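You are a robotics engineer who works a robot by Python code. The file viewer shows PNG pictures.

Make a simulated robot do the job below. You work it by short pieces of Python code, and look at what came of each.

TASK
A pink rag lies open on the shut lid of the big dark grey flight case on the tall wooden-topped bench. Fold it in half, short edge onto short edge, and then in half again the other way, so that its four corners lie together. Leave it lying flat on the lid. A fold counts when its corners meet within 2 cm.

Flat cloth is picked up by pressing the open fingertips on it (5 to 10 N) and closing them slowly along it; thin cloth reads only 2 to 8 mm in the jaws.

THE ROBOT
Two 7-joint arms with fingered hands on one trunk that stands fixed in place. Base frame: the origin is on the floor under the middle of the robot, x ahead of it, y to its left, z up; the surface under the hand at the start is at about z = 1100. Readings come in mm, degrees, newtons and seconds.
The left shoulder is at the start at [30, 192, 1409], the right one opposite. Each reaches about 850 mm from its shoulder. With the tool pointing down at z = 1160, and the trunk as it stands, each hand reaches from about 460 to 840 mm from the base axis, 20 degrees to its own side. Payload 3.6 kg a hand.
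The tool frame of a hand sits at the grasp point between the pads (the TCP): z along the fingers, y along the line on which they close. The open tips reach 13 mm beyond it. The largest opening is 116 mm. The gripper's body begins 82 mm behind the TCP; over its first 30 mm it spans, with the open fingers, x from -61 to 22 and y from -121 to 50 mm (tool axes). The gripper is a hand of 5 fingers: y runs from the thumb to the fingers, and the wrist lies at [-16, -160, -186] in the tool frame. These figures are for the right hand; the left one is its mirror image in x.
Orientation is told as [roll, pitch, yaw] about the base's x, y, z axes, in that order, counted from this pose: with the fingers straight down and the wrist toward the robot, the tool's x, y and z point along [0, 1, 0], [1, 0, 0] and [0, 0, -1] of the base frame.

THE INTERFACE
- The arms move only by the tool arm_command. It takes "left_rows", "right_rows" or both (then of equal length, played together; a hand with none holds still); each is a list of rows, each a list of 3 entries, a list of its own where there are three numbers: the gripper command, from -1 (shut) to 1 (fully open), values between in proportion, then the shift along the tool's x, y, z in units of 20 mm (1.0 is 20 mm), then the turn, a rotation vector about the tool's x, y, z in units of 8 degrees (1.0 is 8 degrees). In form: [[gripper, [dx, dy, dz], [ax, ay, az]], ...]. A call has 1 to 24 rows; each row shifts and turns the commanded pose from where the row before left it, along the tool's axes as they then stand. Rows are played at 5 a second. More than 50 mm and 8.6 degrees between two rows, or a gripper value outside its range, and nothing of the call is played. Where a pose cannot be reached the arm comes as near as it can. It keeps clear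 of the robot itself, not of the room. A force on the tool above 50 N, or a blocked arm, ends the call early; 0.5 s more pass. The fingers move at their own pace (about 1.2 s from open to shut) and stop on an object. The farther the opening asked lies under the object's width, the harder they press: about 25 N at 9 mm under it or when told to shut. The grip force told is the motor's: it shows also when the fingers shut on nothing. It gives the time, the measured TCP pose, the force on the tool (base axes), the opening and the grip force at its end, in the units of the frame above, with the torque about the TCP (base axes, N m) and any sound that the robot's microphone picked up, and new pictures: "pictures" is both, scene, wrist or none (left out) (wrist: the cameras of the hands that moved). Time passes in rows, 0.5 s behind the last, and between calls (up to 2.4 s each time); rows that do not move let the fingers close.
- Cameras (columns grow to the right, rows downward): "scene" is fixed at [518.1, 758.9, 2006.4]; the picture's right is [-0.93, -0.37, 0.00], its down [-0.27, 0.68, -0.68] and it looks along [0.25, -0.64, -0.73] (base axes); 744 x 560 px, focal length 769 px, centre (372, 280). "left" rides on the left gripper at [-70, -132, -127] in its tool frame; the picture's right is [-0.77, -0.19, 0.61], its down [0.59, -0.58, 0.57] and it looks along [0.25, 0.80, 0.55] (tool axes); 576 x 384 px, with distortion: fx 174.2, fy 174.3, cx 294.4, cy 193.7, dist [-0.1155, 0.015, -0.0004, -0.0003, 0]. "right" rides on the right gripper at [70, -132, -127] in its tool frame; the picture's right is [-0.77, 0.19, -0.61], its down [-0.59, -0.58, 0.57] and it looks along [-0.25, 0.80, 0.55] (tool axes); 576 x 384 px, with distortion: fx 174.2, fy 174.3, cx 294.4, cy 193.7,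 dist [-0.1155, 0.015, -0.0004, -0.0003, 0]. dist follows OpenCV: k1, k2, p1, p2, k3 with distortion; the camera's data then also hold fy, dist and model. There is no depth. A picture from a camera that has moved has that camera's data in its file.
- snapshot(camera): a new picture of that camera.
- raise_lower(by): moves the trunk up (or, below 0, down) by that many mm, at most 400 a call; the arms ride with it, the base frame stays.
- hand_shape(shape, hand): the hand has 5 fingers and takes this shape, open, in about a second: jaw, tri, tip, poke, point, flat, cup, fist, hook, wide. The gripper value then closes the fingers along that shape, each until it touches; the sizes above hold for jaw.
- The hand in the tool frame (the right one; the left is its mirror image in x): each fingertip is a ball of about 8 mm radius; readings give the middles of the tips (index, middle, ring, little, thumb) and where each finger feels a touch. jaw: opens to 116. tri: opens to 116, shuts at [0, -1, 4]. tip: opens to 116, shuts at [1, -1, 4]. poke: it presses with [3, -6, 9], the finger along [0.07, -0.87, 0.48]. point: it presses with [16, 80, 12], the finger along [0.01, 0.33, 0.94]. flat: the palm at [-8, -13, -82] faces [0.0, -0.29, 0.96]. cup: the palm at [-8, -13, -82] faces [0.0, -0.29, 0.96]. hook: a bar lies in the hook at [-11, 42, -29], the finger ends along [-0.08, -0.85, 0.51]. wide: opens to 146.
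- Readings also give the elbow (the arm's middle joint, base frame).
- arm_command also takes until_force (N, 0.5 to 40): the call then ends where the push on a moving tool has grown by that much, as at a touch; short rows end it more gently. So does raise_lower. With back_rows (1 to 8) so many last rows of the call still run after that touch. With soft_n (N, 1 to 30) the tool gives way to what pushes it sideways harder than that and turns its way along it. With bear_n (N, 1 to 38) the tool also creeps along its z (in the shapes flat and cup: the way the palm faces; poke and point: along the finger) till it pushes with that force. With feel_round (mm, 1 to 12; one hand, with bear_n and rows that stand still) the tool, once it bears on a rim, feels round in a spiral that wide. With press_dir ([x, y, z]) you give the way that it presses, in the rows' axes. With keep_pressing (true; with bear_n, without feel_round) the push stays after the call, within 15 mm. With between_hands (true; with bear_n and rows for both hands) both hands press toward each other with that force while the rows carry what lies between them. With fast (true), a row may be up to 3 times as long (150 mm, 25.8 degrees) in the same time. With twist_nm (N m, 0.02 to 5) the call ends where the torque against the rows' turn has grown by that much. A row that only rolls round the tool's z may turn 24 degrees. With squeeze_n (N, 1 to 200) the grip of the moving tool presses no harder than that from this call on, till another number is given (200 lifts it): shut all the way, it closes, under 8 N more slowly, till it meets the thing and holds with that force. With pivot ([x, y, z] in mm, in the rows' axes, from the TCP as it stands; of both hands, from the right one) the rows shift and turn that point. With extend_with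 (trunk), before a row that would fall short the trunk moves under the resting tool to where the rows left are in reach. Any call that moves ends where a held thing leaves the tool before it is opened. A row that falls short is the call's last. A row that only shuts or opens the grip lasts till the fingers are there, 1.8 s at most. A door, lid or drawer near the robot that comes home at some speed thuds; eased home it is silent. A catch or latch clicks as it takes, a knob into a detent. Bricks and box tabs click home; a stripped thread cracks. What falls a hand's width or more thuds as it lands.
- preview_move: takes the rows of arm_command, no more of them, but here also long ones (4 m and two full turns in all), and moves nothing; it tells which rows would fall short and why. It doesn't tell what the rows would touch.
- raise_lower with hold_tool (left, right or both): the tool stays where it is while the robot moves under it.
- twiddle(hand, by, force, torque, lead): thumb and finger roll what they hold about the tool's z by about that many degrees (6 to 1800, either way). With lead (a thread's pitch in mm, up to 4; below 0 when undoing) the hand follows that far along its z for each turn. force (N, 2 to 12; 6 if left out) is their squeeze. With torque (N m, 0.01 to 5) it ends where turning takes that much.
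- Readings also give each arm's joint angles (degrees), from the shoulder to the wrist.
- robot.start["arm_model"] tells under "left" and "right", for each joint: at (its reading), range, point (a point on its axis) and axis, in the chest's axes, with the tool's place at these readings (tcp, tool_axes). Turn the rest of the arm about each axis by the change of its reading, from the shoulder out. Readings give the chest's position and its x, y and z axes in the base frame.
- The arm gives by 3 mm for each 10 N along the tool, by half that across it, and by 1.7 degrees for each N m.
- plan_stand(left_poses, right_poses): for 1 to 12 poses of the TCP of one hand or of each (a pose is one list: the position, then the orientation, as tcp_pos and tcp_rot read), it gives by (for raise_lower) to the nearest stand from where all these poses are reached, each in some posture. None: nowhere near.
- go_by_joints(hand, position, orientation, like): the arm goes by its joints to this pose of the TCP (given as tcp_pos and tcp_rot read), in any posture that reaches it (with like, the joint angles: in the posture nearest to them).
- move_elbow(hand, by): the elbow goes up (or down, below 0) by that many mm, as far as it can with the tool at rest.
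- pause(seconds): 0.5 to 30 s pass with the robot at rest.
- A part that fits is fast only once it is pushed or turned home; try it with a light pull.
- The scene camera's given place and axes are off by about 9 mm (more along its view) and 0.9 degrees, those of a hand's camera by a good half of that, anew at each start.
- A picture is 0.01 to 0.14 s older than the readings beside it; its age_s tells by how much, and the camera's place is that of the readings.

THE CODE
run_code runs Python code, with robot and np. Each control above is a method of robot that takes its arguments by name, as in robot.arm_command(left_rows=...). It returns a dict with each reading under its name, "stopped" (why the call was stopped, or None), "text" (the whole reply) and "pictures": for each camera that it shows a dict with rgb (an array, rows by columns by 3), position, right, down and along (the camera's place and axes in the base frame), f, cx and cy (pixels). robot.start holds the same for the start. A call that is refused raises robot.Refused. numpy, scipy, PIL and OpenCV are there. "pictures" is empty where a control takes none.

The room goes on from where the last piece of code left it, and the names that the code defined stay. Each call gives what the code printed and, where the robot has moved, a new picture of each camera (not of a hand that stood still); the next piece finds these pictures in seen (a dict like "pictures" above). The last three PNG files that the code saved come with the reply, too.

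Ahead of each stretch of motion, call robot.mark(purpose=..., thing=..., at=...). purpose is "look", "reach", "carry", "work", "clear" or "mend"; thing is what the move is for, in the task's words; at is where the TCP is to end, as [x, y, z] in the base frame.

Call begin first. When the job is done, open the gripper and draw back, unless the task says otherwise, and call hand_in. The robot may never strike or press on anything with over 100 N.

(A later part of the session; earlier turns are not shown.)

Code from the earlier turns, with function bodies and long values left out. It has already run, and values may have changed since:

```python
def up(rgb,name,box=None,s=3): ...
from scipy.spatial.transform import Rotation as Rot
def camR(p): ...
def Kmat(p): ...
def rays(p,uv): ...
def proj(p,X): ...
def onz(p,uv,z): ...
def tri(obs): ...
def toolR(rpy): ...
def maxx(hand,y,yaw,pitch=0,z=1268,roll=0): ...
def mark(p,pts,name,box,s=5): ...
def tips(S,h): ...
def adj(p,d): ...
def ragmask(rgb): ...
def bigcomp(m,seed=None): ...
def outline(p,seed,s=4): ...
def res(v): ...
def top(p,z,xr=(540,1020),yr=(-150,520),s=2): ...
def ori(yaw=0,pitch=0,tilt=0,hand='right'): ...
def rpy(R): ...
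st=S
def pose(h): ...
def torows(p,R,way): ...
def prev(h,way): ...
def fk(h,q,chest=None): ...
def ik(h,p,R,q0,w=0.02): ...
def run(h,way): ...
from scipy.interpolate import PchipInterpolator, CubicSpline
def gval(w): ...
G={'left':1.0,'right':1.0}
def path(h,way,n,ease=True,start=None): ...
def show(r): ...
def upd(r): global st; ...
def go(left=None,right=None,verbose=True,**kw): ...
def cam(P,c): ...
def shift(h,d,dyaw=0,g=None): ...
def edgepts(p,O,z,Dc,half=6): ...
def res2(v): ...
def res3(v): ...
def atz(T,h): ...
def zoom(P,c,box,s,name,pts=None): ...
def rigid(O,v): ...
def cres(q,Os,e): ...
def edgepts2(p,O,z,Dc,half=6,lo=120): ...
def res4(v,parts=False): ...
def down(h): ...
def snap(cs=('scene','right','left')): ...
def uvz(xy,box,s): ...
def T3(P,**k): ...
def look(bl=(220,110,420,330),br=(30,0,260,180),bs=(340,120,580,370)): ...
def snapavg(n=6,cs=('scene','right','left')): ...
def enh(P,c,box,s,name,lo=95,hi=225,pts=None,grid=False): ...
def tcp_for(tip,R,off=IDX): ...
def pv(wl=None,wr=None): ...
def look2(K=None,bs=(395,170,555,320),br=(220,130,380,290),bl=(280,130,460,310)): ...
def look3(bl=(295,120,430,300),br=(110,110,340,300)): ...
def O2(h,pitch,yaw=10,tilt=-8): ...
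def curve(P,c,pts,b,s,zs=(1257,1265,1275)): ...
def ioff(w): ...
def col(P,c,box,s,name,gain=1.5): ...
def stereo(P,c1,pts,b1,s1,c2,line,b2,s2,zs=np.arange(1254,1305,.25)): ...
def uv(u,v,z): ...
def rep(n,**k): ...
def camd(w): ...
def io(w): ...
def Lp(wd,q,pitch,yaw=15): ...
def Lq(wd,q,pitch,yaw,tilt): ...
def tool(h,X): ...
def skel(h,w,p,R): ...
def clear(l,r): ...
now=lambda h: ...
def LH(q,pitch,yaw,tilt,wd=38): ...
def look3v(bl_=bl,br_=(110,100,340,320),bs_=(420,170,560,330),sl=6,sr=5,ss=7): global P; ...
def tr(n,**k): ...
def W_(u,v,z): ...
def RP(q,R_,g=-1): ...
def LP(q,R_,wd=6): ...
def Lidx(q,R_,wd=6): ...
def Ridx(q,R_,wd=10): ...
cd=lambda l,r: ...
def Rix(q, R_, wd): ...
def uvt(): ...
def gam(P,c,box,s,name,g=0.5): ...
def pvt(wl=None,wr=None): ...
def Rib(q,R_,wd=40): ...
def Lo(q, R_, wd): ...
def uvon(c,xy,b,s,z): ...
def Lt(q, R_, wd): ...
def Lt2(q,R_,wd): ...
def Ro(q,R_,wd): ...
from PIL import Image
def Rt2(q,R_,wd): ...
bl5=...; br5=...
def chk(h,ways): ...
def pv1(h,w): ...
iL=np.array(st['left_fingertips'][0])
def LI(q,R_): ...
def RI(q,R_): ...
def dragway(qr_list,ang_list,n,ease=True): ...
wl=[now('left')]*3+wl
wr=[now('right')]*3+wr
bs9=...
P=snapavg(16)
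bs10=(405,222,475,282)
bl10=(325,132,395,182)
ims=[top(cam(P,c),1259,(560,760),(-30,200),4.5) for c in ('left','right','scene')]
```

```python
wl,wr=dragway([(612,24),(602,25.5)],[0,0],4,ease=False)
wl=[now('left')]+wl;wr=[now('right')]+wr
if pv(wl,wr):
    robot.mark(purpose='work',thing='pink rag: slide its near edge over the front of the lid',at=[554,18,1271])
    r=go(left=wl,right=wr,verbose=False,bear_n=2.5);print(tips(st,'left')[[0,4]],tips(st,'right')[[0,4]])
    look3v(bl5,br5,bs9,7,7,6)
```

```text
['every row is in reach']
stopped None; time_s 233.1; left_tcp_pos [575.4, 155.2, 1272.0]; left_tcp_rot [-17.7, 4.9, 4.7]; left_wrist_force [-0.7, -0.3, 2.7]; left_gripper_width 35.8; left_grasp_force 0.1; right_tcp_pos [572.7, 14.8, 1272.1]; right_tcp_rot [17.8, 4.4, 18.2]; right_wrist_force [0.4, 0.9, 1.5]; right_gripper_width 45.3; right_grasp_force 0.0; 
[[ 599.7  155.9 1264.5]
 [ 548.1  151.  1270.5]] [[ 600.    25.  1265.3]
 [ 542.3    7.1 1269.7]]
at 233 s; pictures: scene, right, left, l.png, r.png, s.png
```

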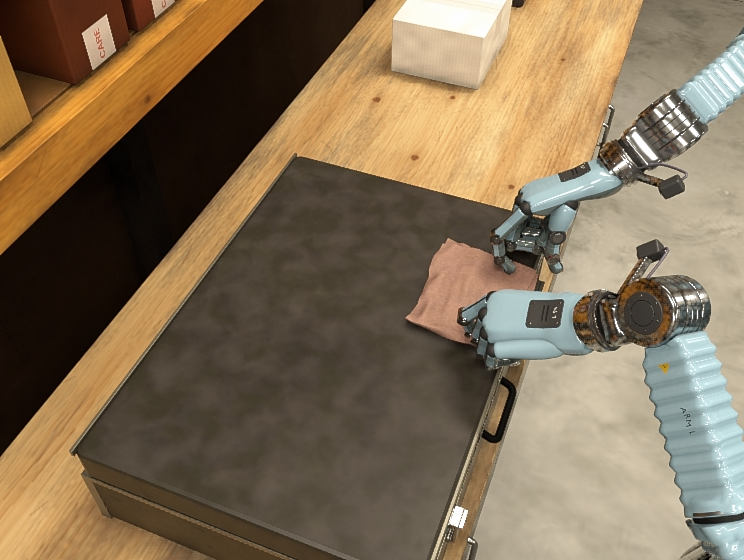

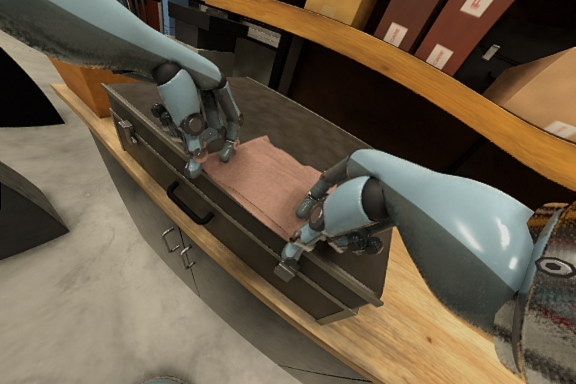

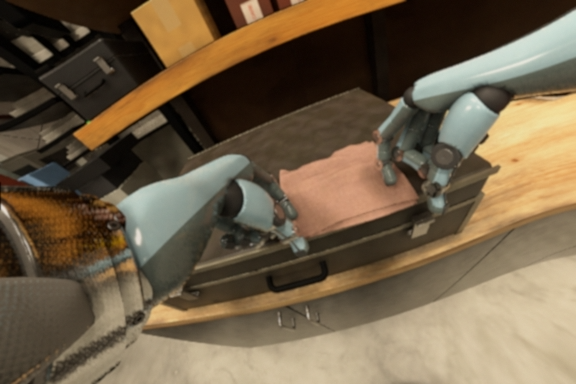

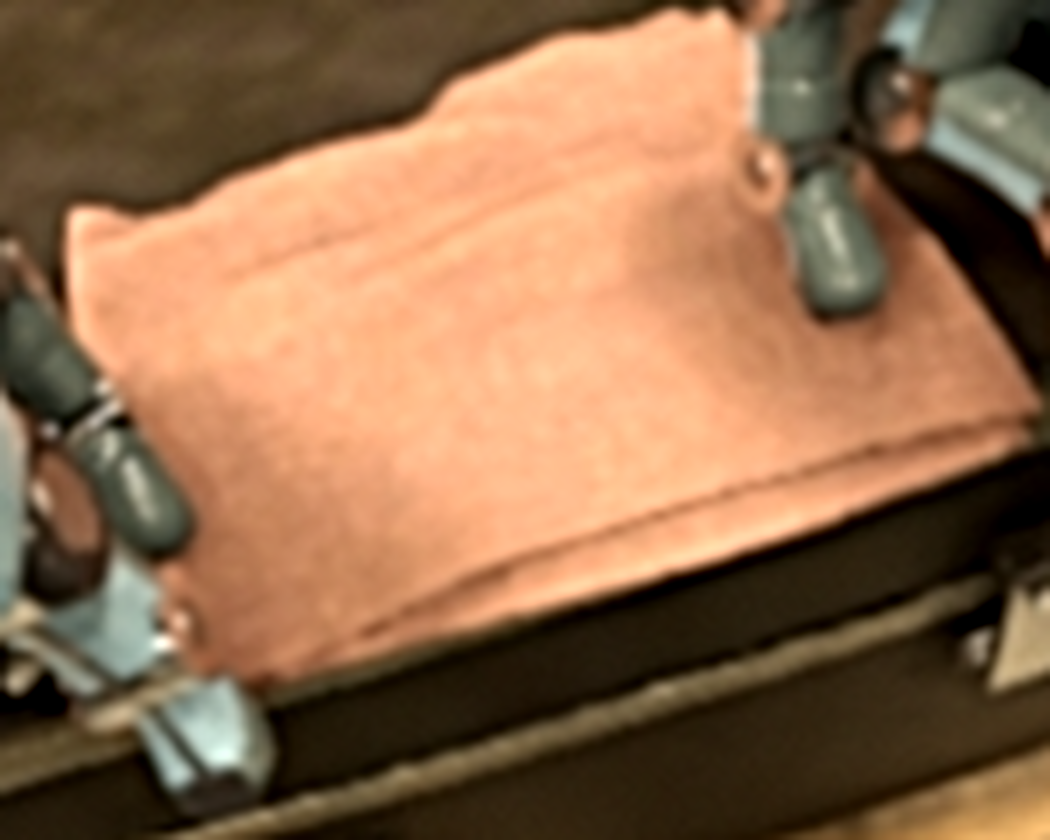

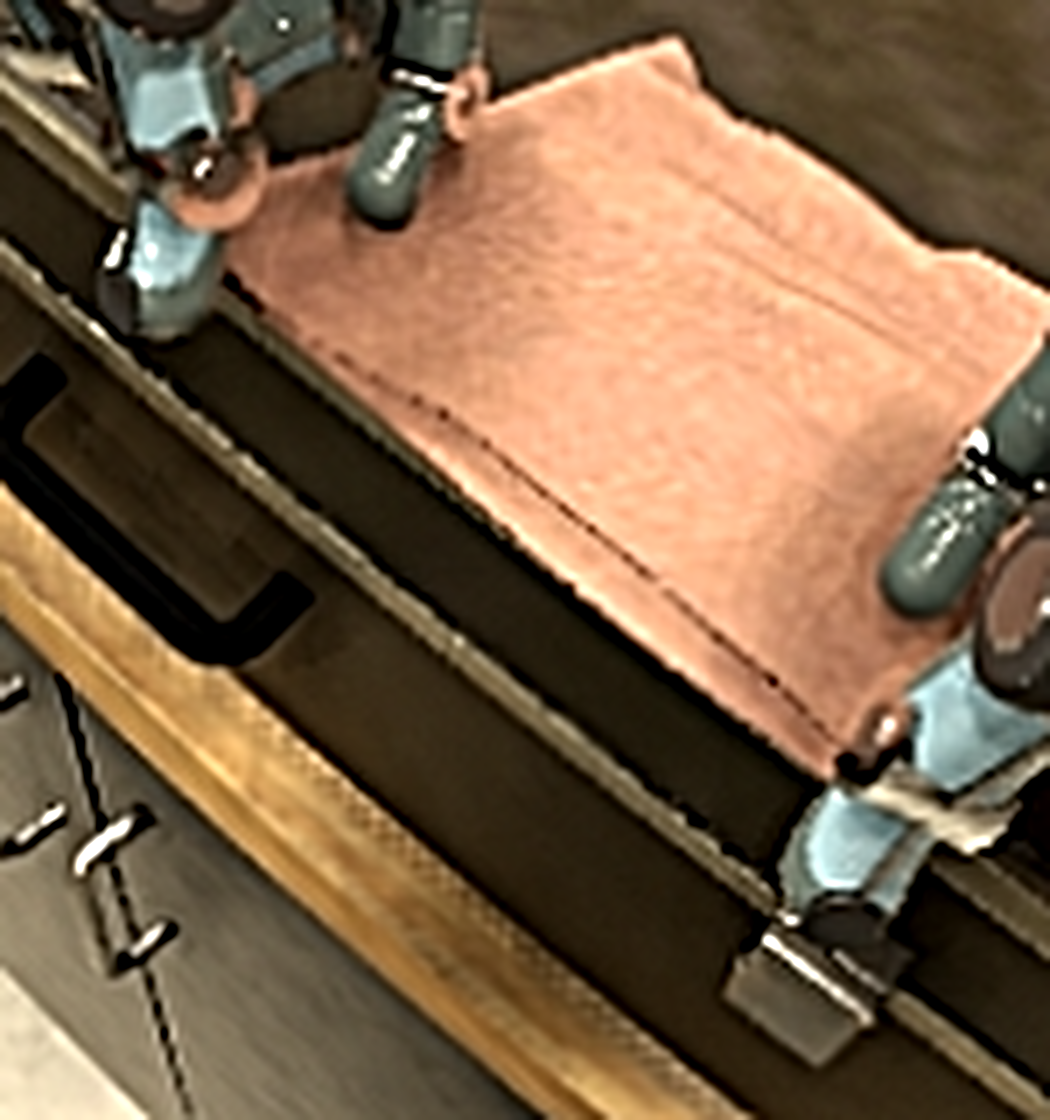

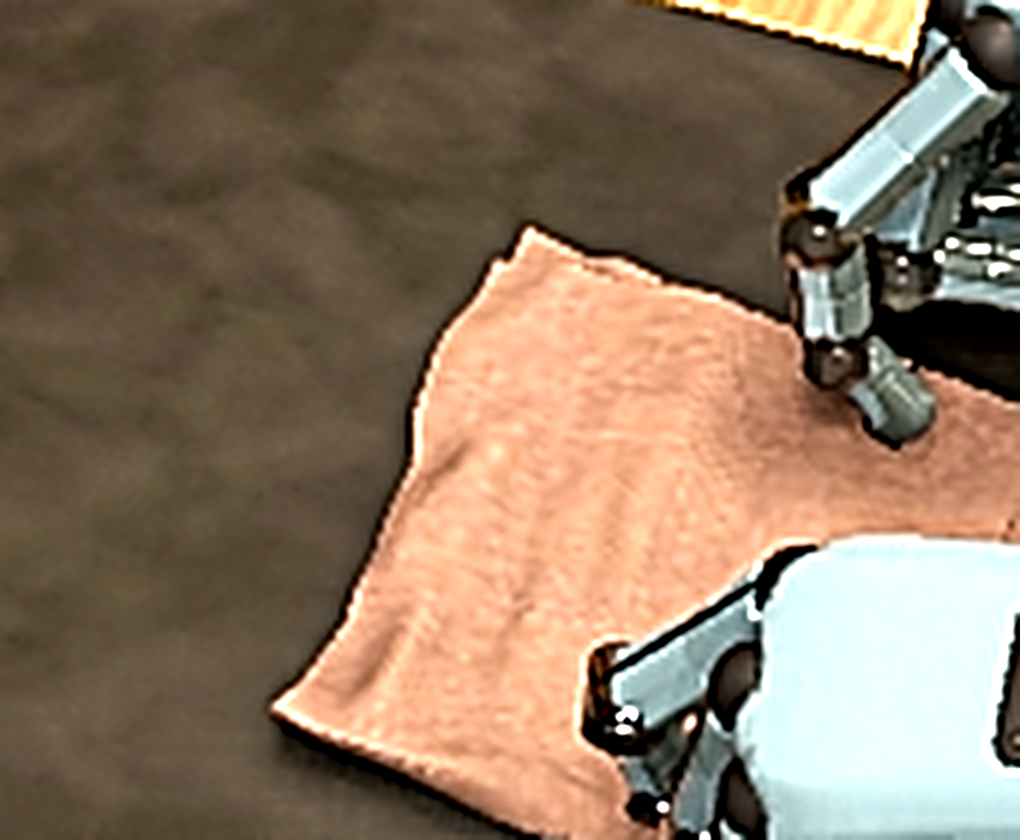

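```python
wl,wr=dragway([(591,27),(582,29)],[0,0],4,ease=False)
if pv(wl,wr):
    r=go(left=wl,right=wr,verbose=False,bear_n=2.5);print(tips(st,'left')[[0,4]],tips(st,'right')[[0,4]])
    bs9=(390,215,560,355)
    look3v(bl5,br5,bs9,7,7,6)
```

```text
['every row is in reach']
stopped None; time_s 234.3; left_tcp_pos [556.7, 158.7, 1271.9]; left_tcp_rot [-17.7, 4.9, 4.7]; left_wrist_force [1.0, -0.4, 3.6]; left_gripper_width 35.2; left_grasp_force 0.1; right_tcp_pos [556.0, 18.5, 1271.8]; right_tcp_rot [17.8, 4.2, 18.2]; right_wrist_force [0.0, 0.1, 2.2]; right_gripper_width 45.3; right_grasp_force 0.0; 
[[ 580.9  159.1 1266. ]
 [ 529.4  154.5 1270.4]] [[ 583.4   28.7 1265.1]
 [ 525.6   10.8 1269.3]]
at 235 s; pictures: scene, right, left, l.png, r.png, s.png
```

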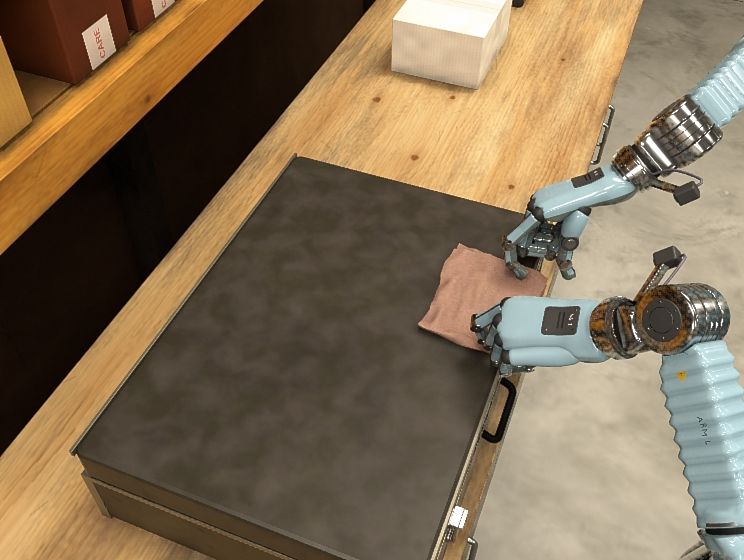

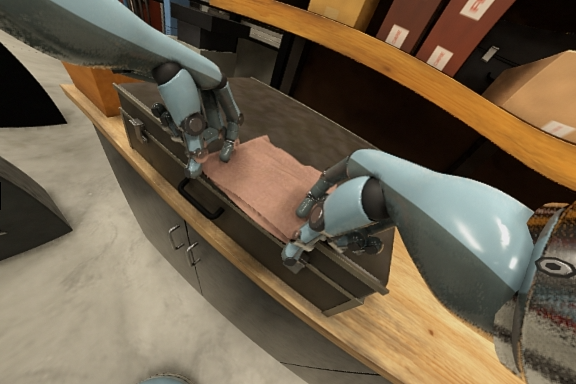

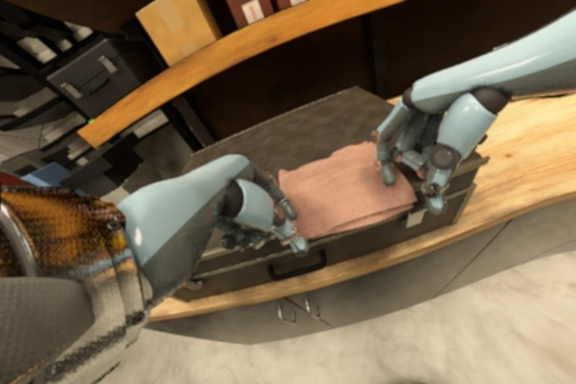

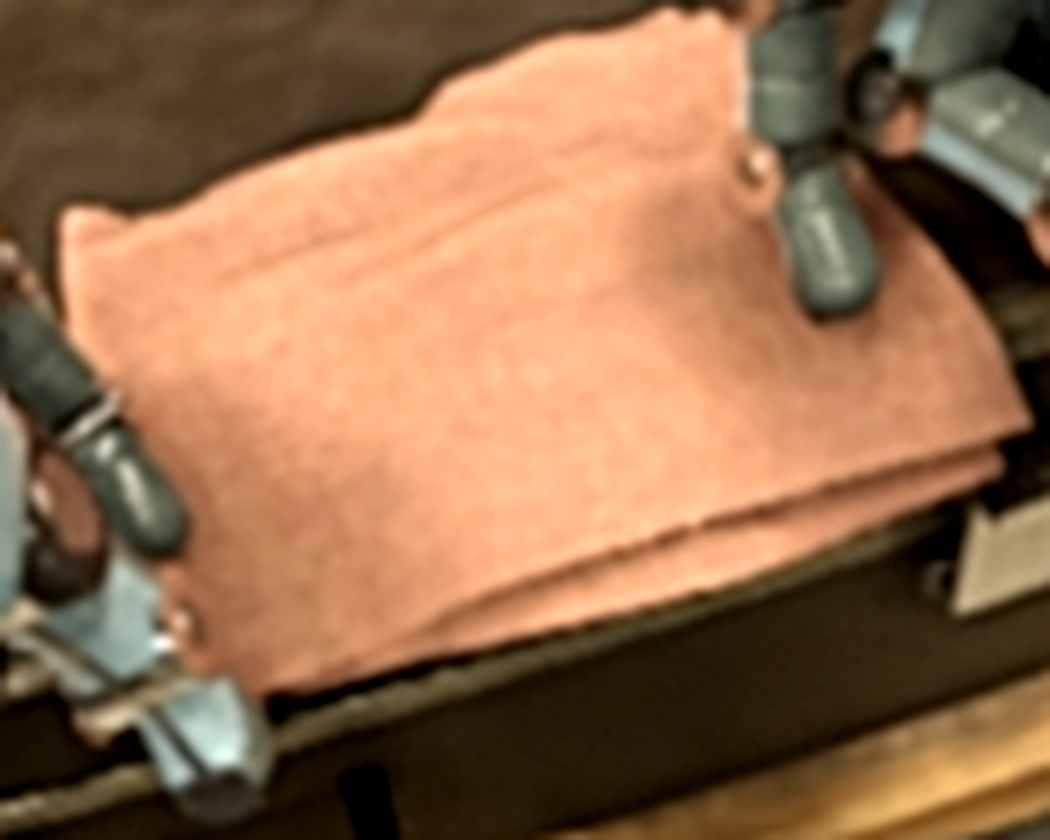

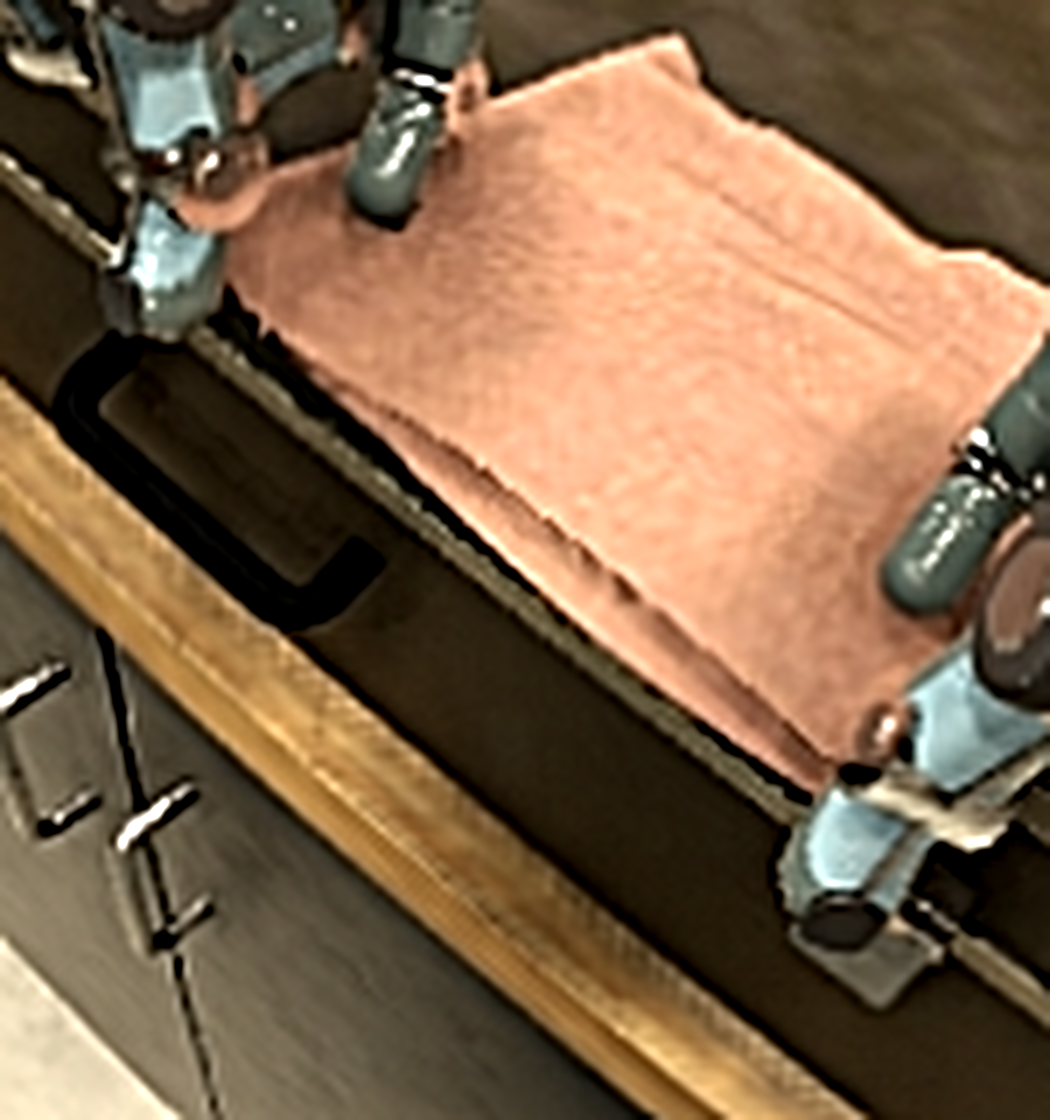

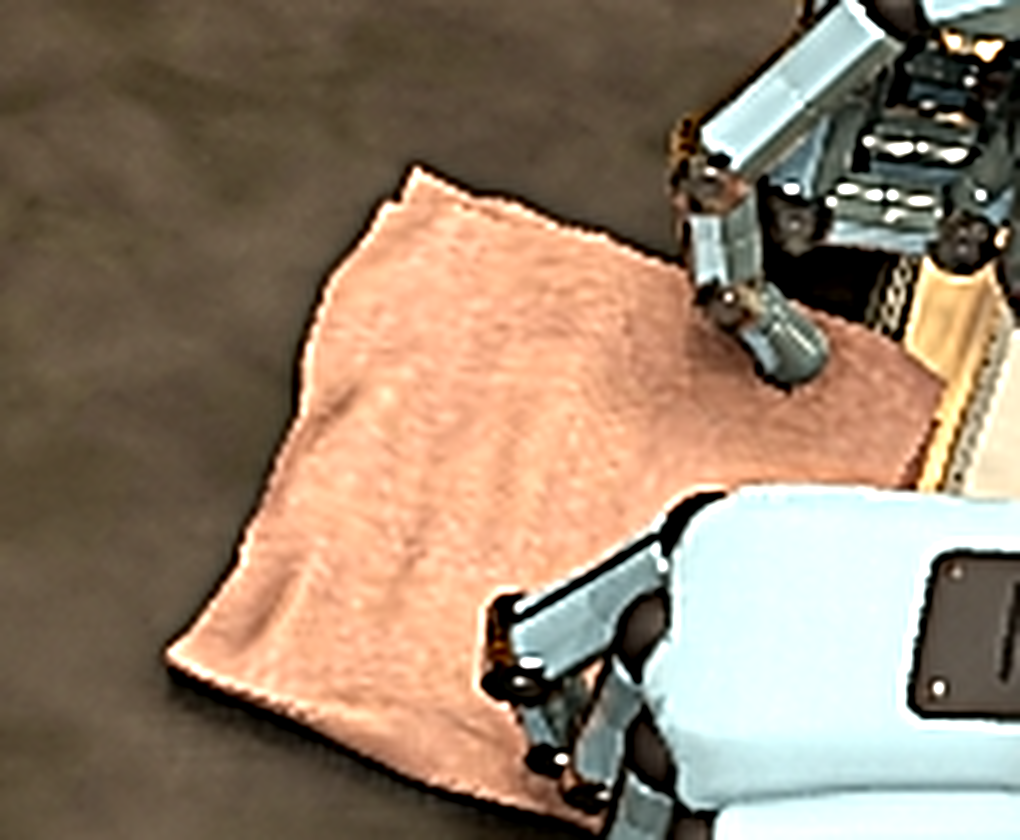

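```python
tr('near inner',scene=((945,382),bs9,6),left=((1032,422),bl5,7))
tr('crease far',scene=((165,655),bs9,6),left=((72,205),bl5,7),right=((678,36),br5,7))
stereo(P,'left',[(850,525),(750,572),(650,605),(500,642)],bl5,7,'right',[(330,395),(400,460),(480,540),(600,648),(700,725),(820,798)],br5,7,zs=np.arange(1225,1270,.25))
RLp=O2('left',-5,8,-15)
wr=path('right',[RI([592,26,1284],ori(18,-2,-17)),RI([690,-35,1305],ori(16,12,-13)),RI([800,-68,1305],ori(15,25,-10))],14)
wl=path('left',[LI([588,160,1283],pose('left')[1]),LI([640,166,1292],O2('left',-5,0,-16)),LI([674,168,1286],RLp)],14)
print([cd(l,r) for l,r in zip(wl,wr)],(wr[-1][1]+wr[-1][2]@[70,-132,-127]).round())
print([round((w[1]+w[2]@np.array(st['right_fingertips'][4]))[2]) for w in wr])
if pv(wl,wr):
    robot.mark(purpose='look',thing='far corners of the pink rag',at=wr[-1][1].round().tolist())
    r=go(left=wl,right=wr,verbose=False);print(tips(st,'left')[[0,4]],tips(st,'right')[[0,4]])
    P=snapavg(12)
    uv_=proj(cam(P,'right'),np.array([[675,10,1259.]]))[0].astype(int);br11=(uv_[0]-55,uv_[1]-50,uv_[0]+55,uv_[1]+50);print(br11)
    col(P,'right',br11,10,'/tmp/r.png',1.3);enh(P,'right',br11,10,'/tmp/l.png',90,220);col(P,'scene',bs9,6,'/tmp/s.png')
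```

```text
near inner [ 550.4   10.8 1252. ] 1.2 u,v 522.4 173.2
crease far [ 686.9  166.4 1266.8] 1.9 u,v 606.7 362.2
(850, 525) [ 561.3   34.9 1225. ] 0.72
(750, 572) [ 558.9   55.9 1225. ] 0.38
(650, 605) [ 559.2   75.4 1225. ] 0.56
(500, 642) [ 538.   106.3 1264.5] 0.53
[115, 118, 124, 135, 150, 166, 181, 193, 206, 218, 229, 238, 246, 252] [ 589.  -77. 1365.]
[1280, 1287, 1290, 1292, 1293, 1293, 1293, 1291, 1290, 1288, 1286, 1284, 1281, 1279]
['every row is in reach']
stopped None; time_s 237.8; left_tcp_pos [649.3, 172.3, 1291.5]; left_tcp_rot [-15.1, 5.4, -8.2]; left_wrist_force [-0.2, 0.6, -0.6]; left_gripper_width 35.4; left_grasp_force 0.0; right_tcp_pos [772.6, -75.1, 1294.5]; right_tcp_rot [10.2, -24.4, 15.1]; right_wrist_force [0.0, -0.1, 0.1]; right_gripper_width 44.3; right_grasp_force 0.0; 
[[ 672.5  167.7 1284. ]
 [ 621.8  174.5 1290.1]] [[ 800.4  -67.1 1302.5]
 [ 746.9  -80.5 1277.1]]
(np.int64(88), np.int64(191), np.int64(198), np.int64(291))
at 238 s; pictures: scene, right, left, r.png, l.png, s.png
```

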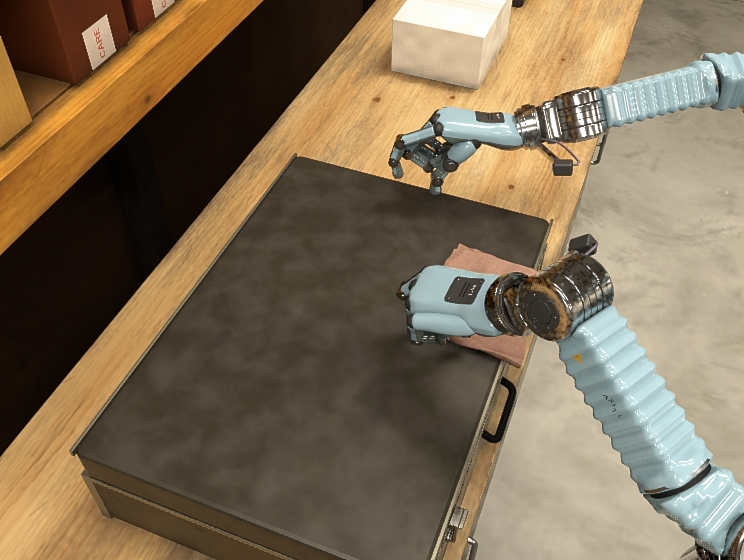

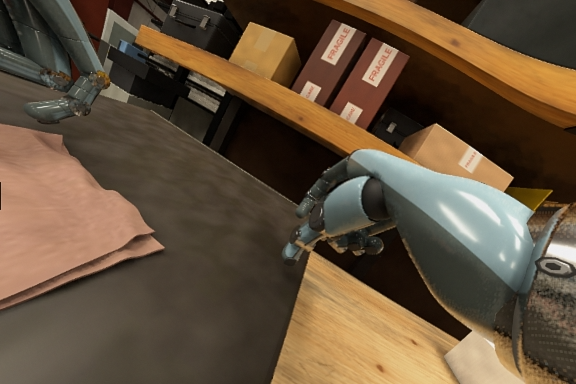

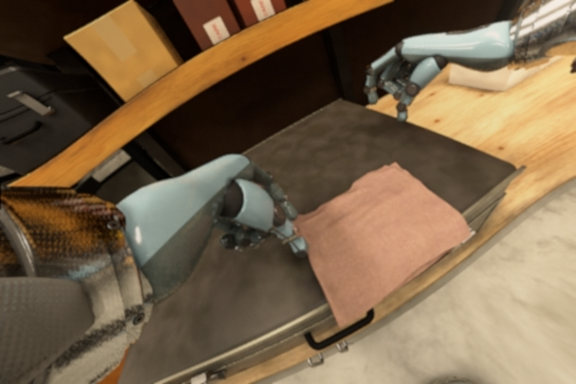

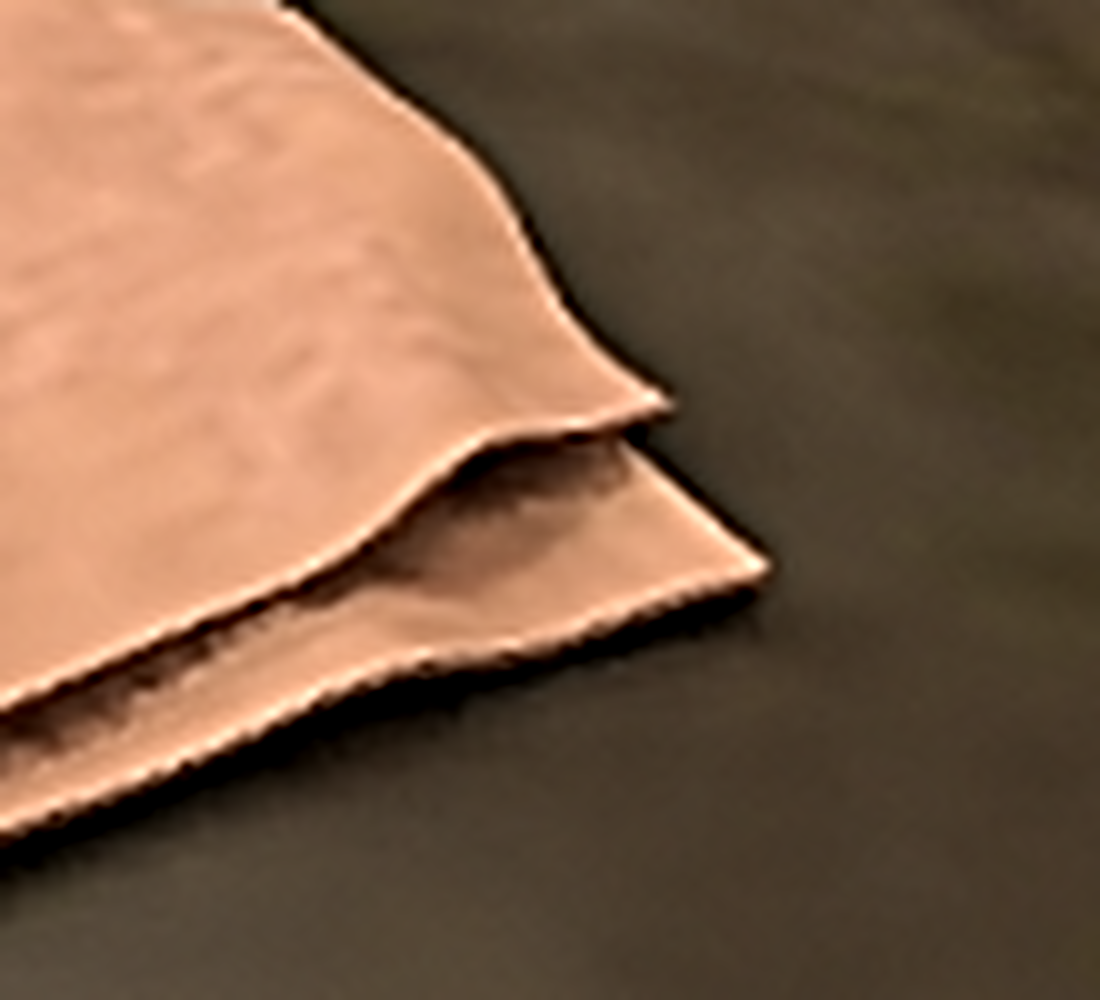

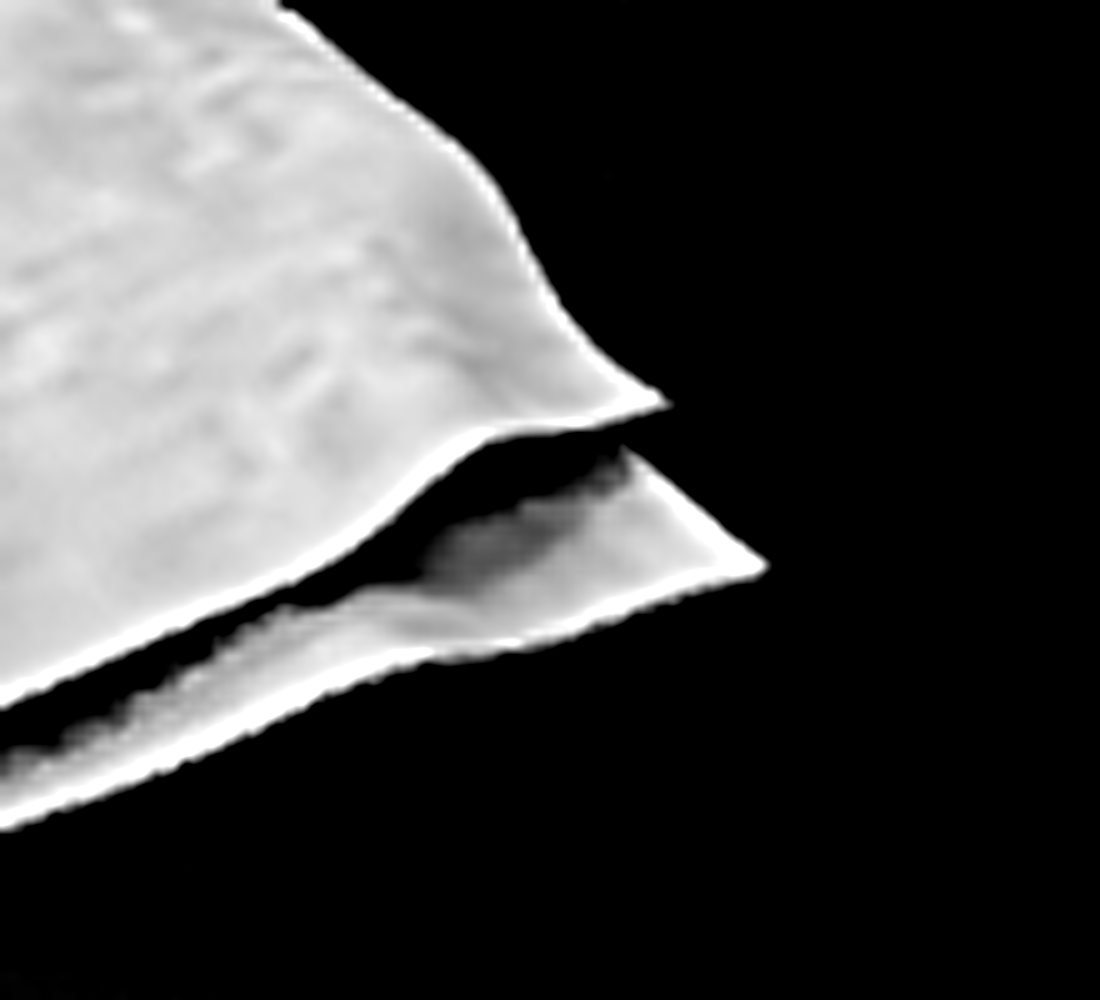

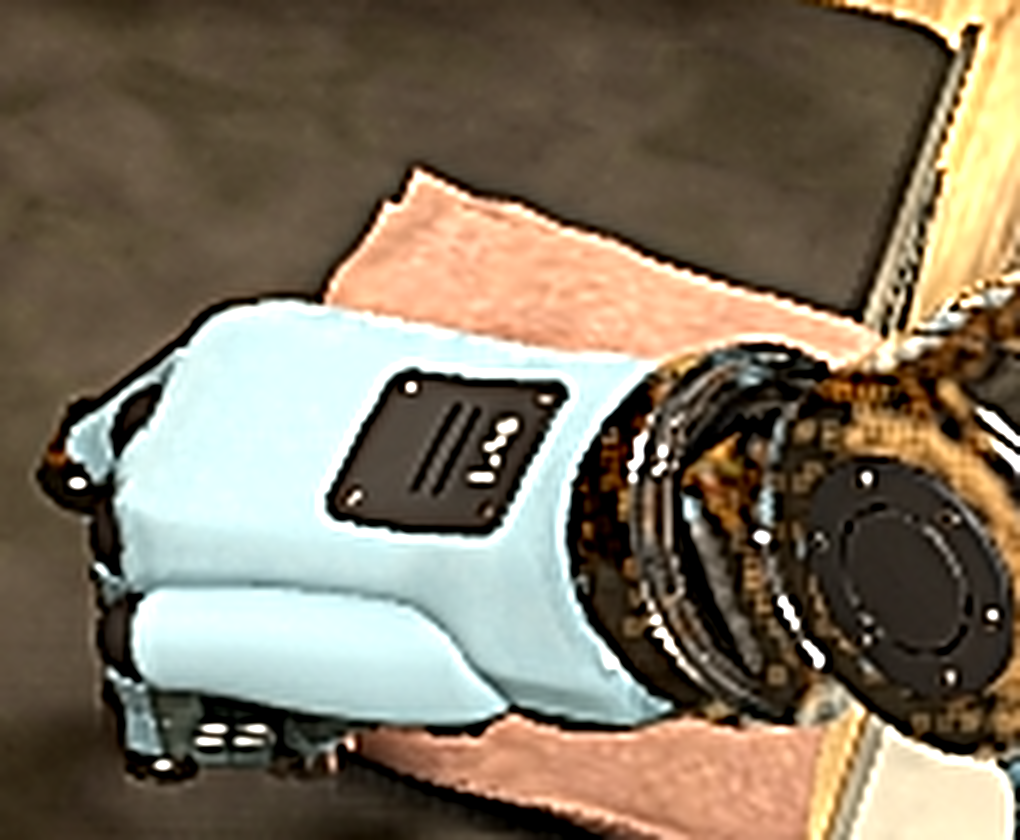

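```python
br11=tuple(int(x) for x in br11)
A_=tr('A outer',scene=((417,165),bs9,6),right=((772,566),br11,10))
B_=tr('B inner',scene=((385,200),bs9,6),right=((675,405),br11,10))
print(np.linalg.norm(A_-B_))
for z in (1256.5,1258,1260): print(z,onz(cam(P,'right'),uvz((772,566),br11,10),z),onz(cam(P,'right'),uvz((675,405),br11,10),z))
bl12=(280,150,490,340);bs12=(430,235,570,385)
col(P,'left',bl12,5,'/tmp/l.png');col(P,'right',(0,100,200,320),5,'/tmp/r.png',1.3);col(P,'scene',bs12,7,'/tmp/s.png')
```

```text
A outer [ 682.3   -1.9 1260.1] 0.2 u,v 652.2 200.2
B inner [ 685.6   13.8 1261.7] 0.4 u,v 650.6 216.2
16.12090835420815
1256.5 [[ 685.6    0.6 1256.5]] [[ 690.6   18.3 1256.5]]
1258 [[ 684.3   -0.4 1258. ]] [[ 689.3   17.  1258. ]]
1260 [[ 682.6   -1.8 1260. ]] [[ 687.5   15.3 1260. ]]
at 238 s; pictures: l.png, r.png, s.png
```

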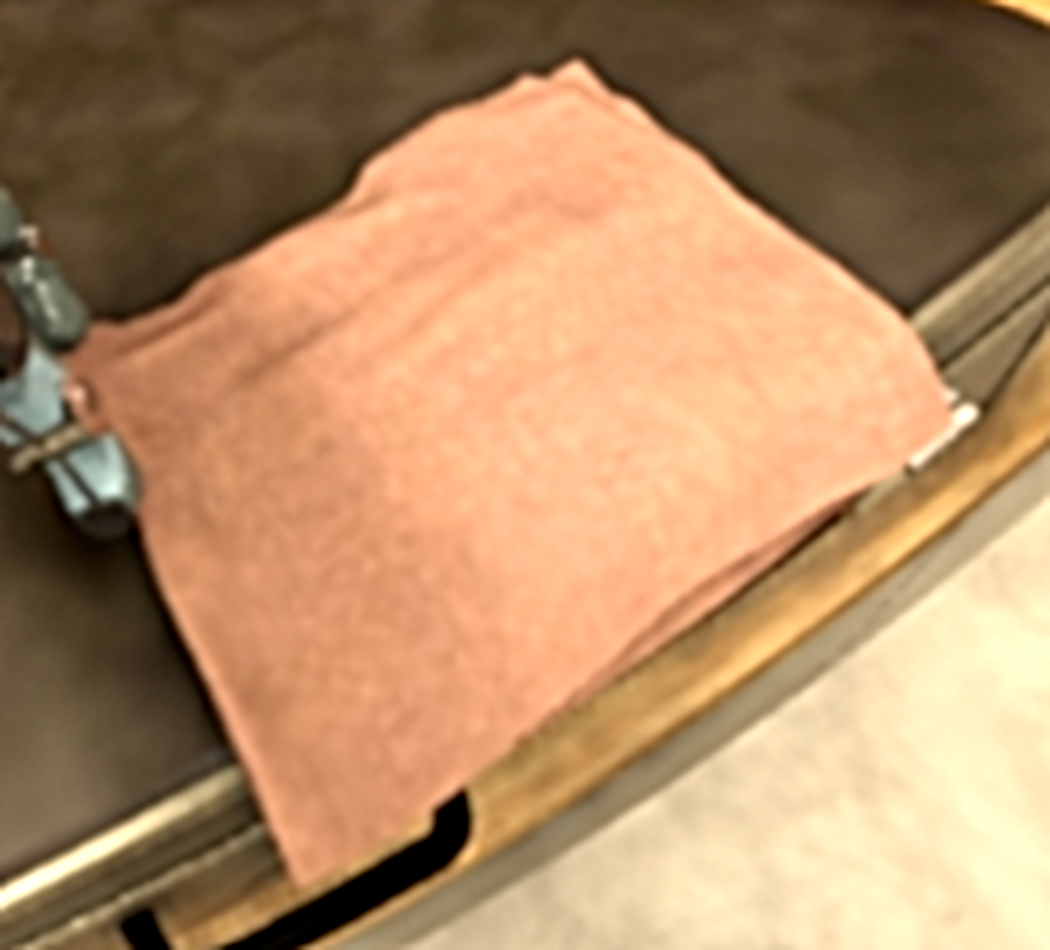

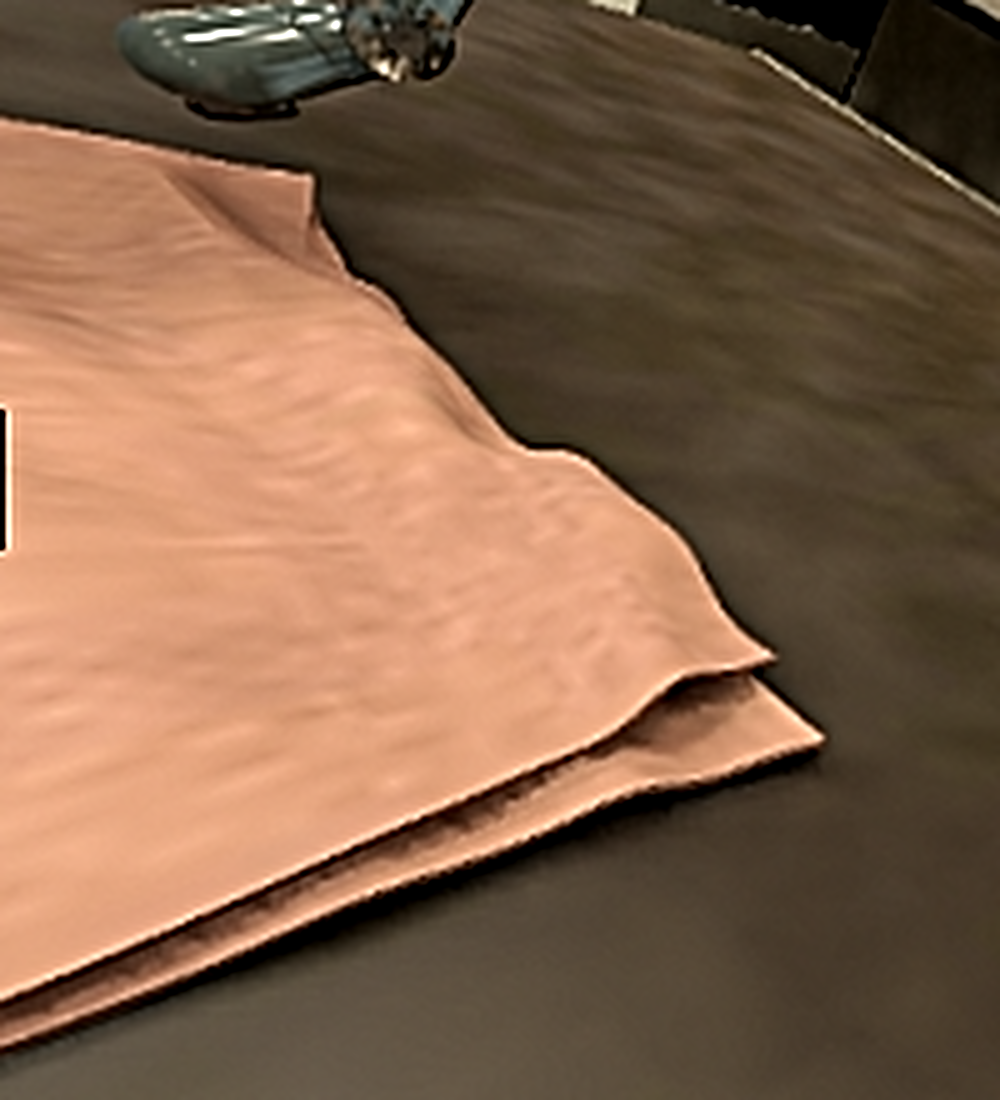

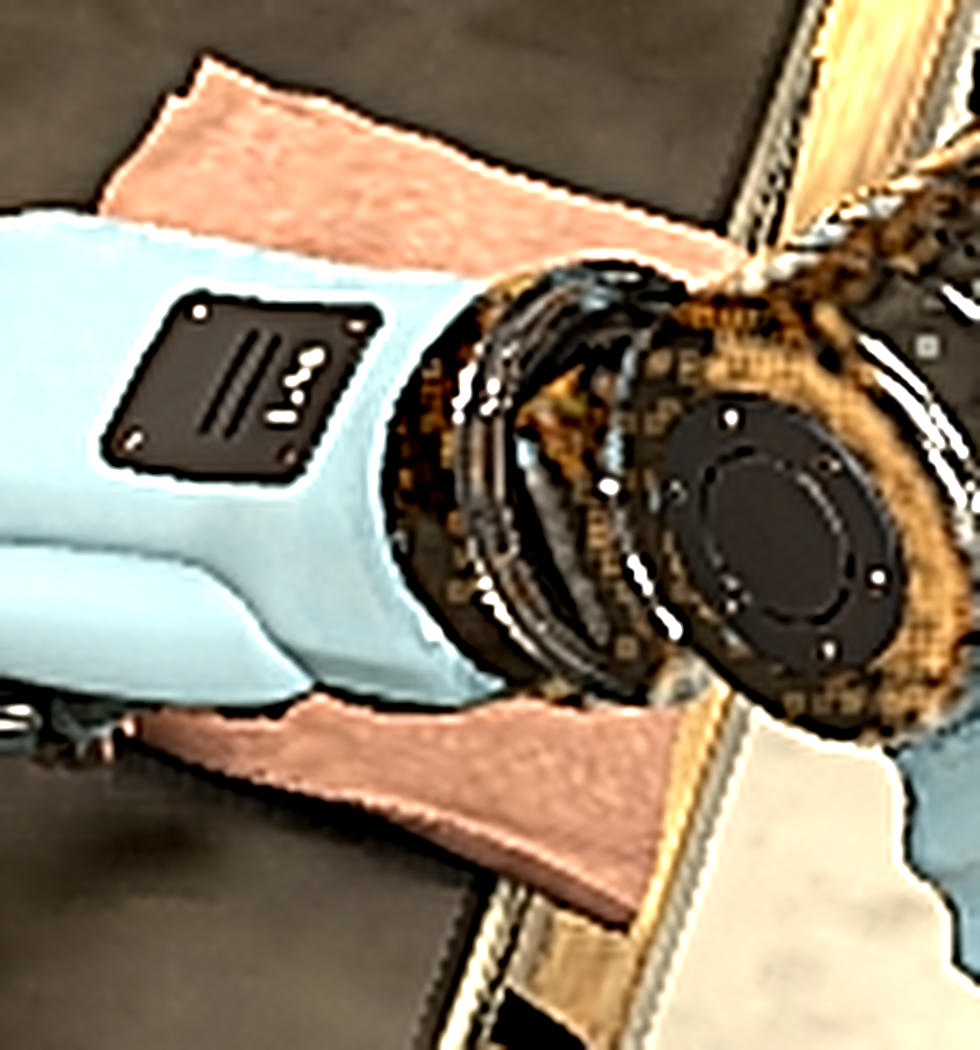

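```python
RRs=ori(10,-9,-18);RLp2=O2('left',-9,18,-15)
wr=path('right',[RI([735,0,1300],ori(12,8,-15)),RI([680,56,1284],ori(10,-8,-18)),RI([674,60,1274],RRs)],12)
wl=path('left',[LI([675,167,1276],RLp2),LI([675,162,1271],RLp2),LI([675,157,1268.5],RLp2)],12)
print([cd(l,r) for l,r in zip(wl,wr)],clear(wl[-1],wr[-1]))
print([round((w[1]+w[2]@np.array(st['right_fingertips'][4]))[2]) for w in wr])
if pv(wl,wr) and min(cd(l,r) for l,r in zip(wl,wr))>65:
    robot.mark(purpose='mend',thing='pink rag: stroke the top layer toward its far corner',at=[645,15,1273])
    r=go(left=wl,right=wr,verbose=False);print(tips(st,'left')[[0,4]],tips(st,'right')[[0,4]])
    r=go(left=[now('left')]*5,verbose=False,bear_n=7,press_dir=down('left'),keep_pressing=True);print(tips(st,'left')[[0,4]])
    look3v((270,130,470,300),(170,130,370,330),bs12,5,5,7)
```

```text
[243, 231, 217, 202, 187, 173, 159, 145, 134, 123, 112, 105] (55, 8, 8)
[1279, 1282, 1285, 1287, 1290, 1292, 1293, 1294, 1294, 1293, 1292, 1283]
['every row is in reach']
stopped None; time_s 240.7; left_tcp_pos [652.8, 165.9, 1274.0]; left_tcp_rot [-14.6, 8.8, -17.8]; left_wrist_force [0.0, -0.3, -0.1]; left_gripper_width 35.4; left_grasp_force 0.1; right_tcp_pos [645.4, 51.9, 1282.1]; right_tcp_rot [17.8, 8.5, 9.8]; right_wrist_force [-0.7, -0.3, -1.0]; right_gripper_width 44.3; right_grasp_force 0.1; 
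[[ 674.4  157.7 1265.1]
 [ 626.   172.7 1274.2]] [[ 673.4   57.9 1273.2]
 [ 614.1   48.7 1282. ]]
stopped None; time_s 241.8; left_tcp_pos [654.3, 165.3, 1273.2]; left_tcp_rot [-14.6, 8.3, -17.7]; left_wrist_force [0.8, 0.6, 8.3]; left_gripper_width 34.8; left_grasp_force 0.1; right_tcp_pos [646.3, 51.2, 1283.6]; right_tcp_rot [17.8, 8.4, 9.8]; right_wrist_force [0.5, -0.3, 0.6]; right_gripper_width 44.3; right_grasp_force 0.0; 
[[ 677.   156.5 1265.4]
 [ 627.5  172.  1273.2]]
at 242 s; pictures: scene, right, left, l.png, r.png, s.png
```

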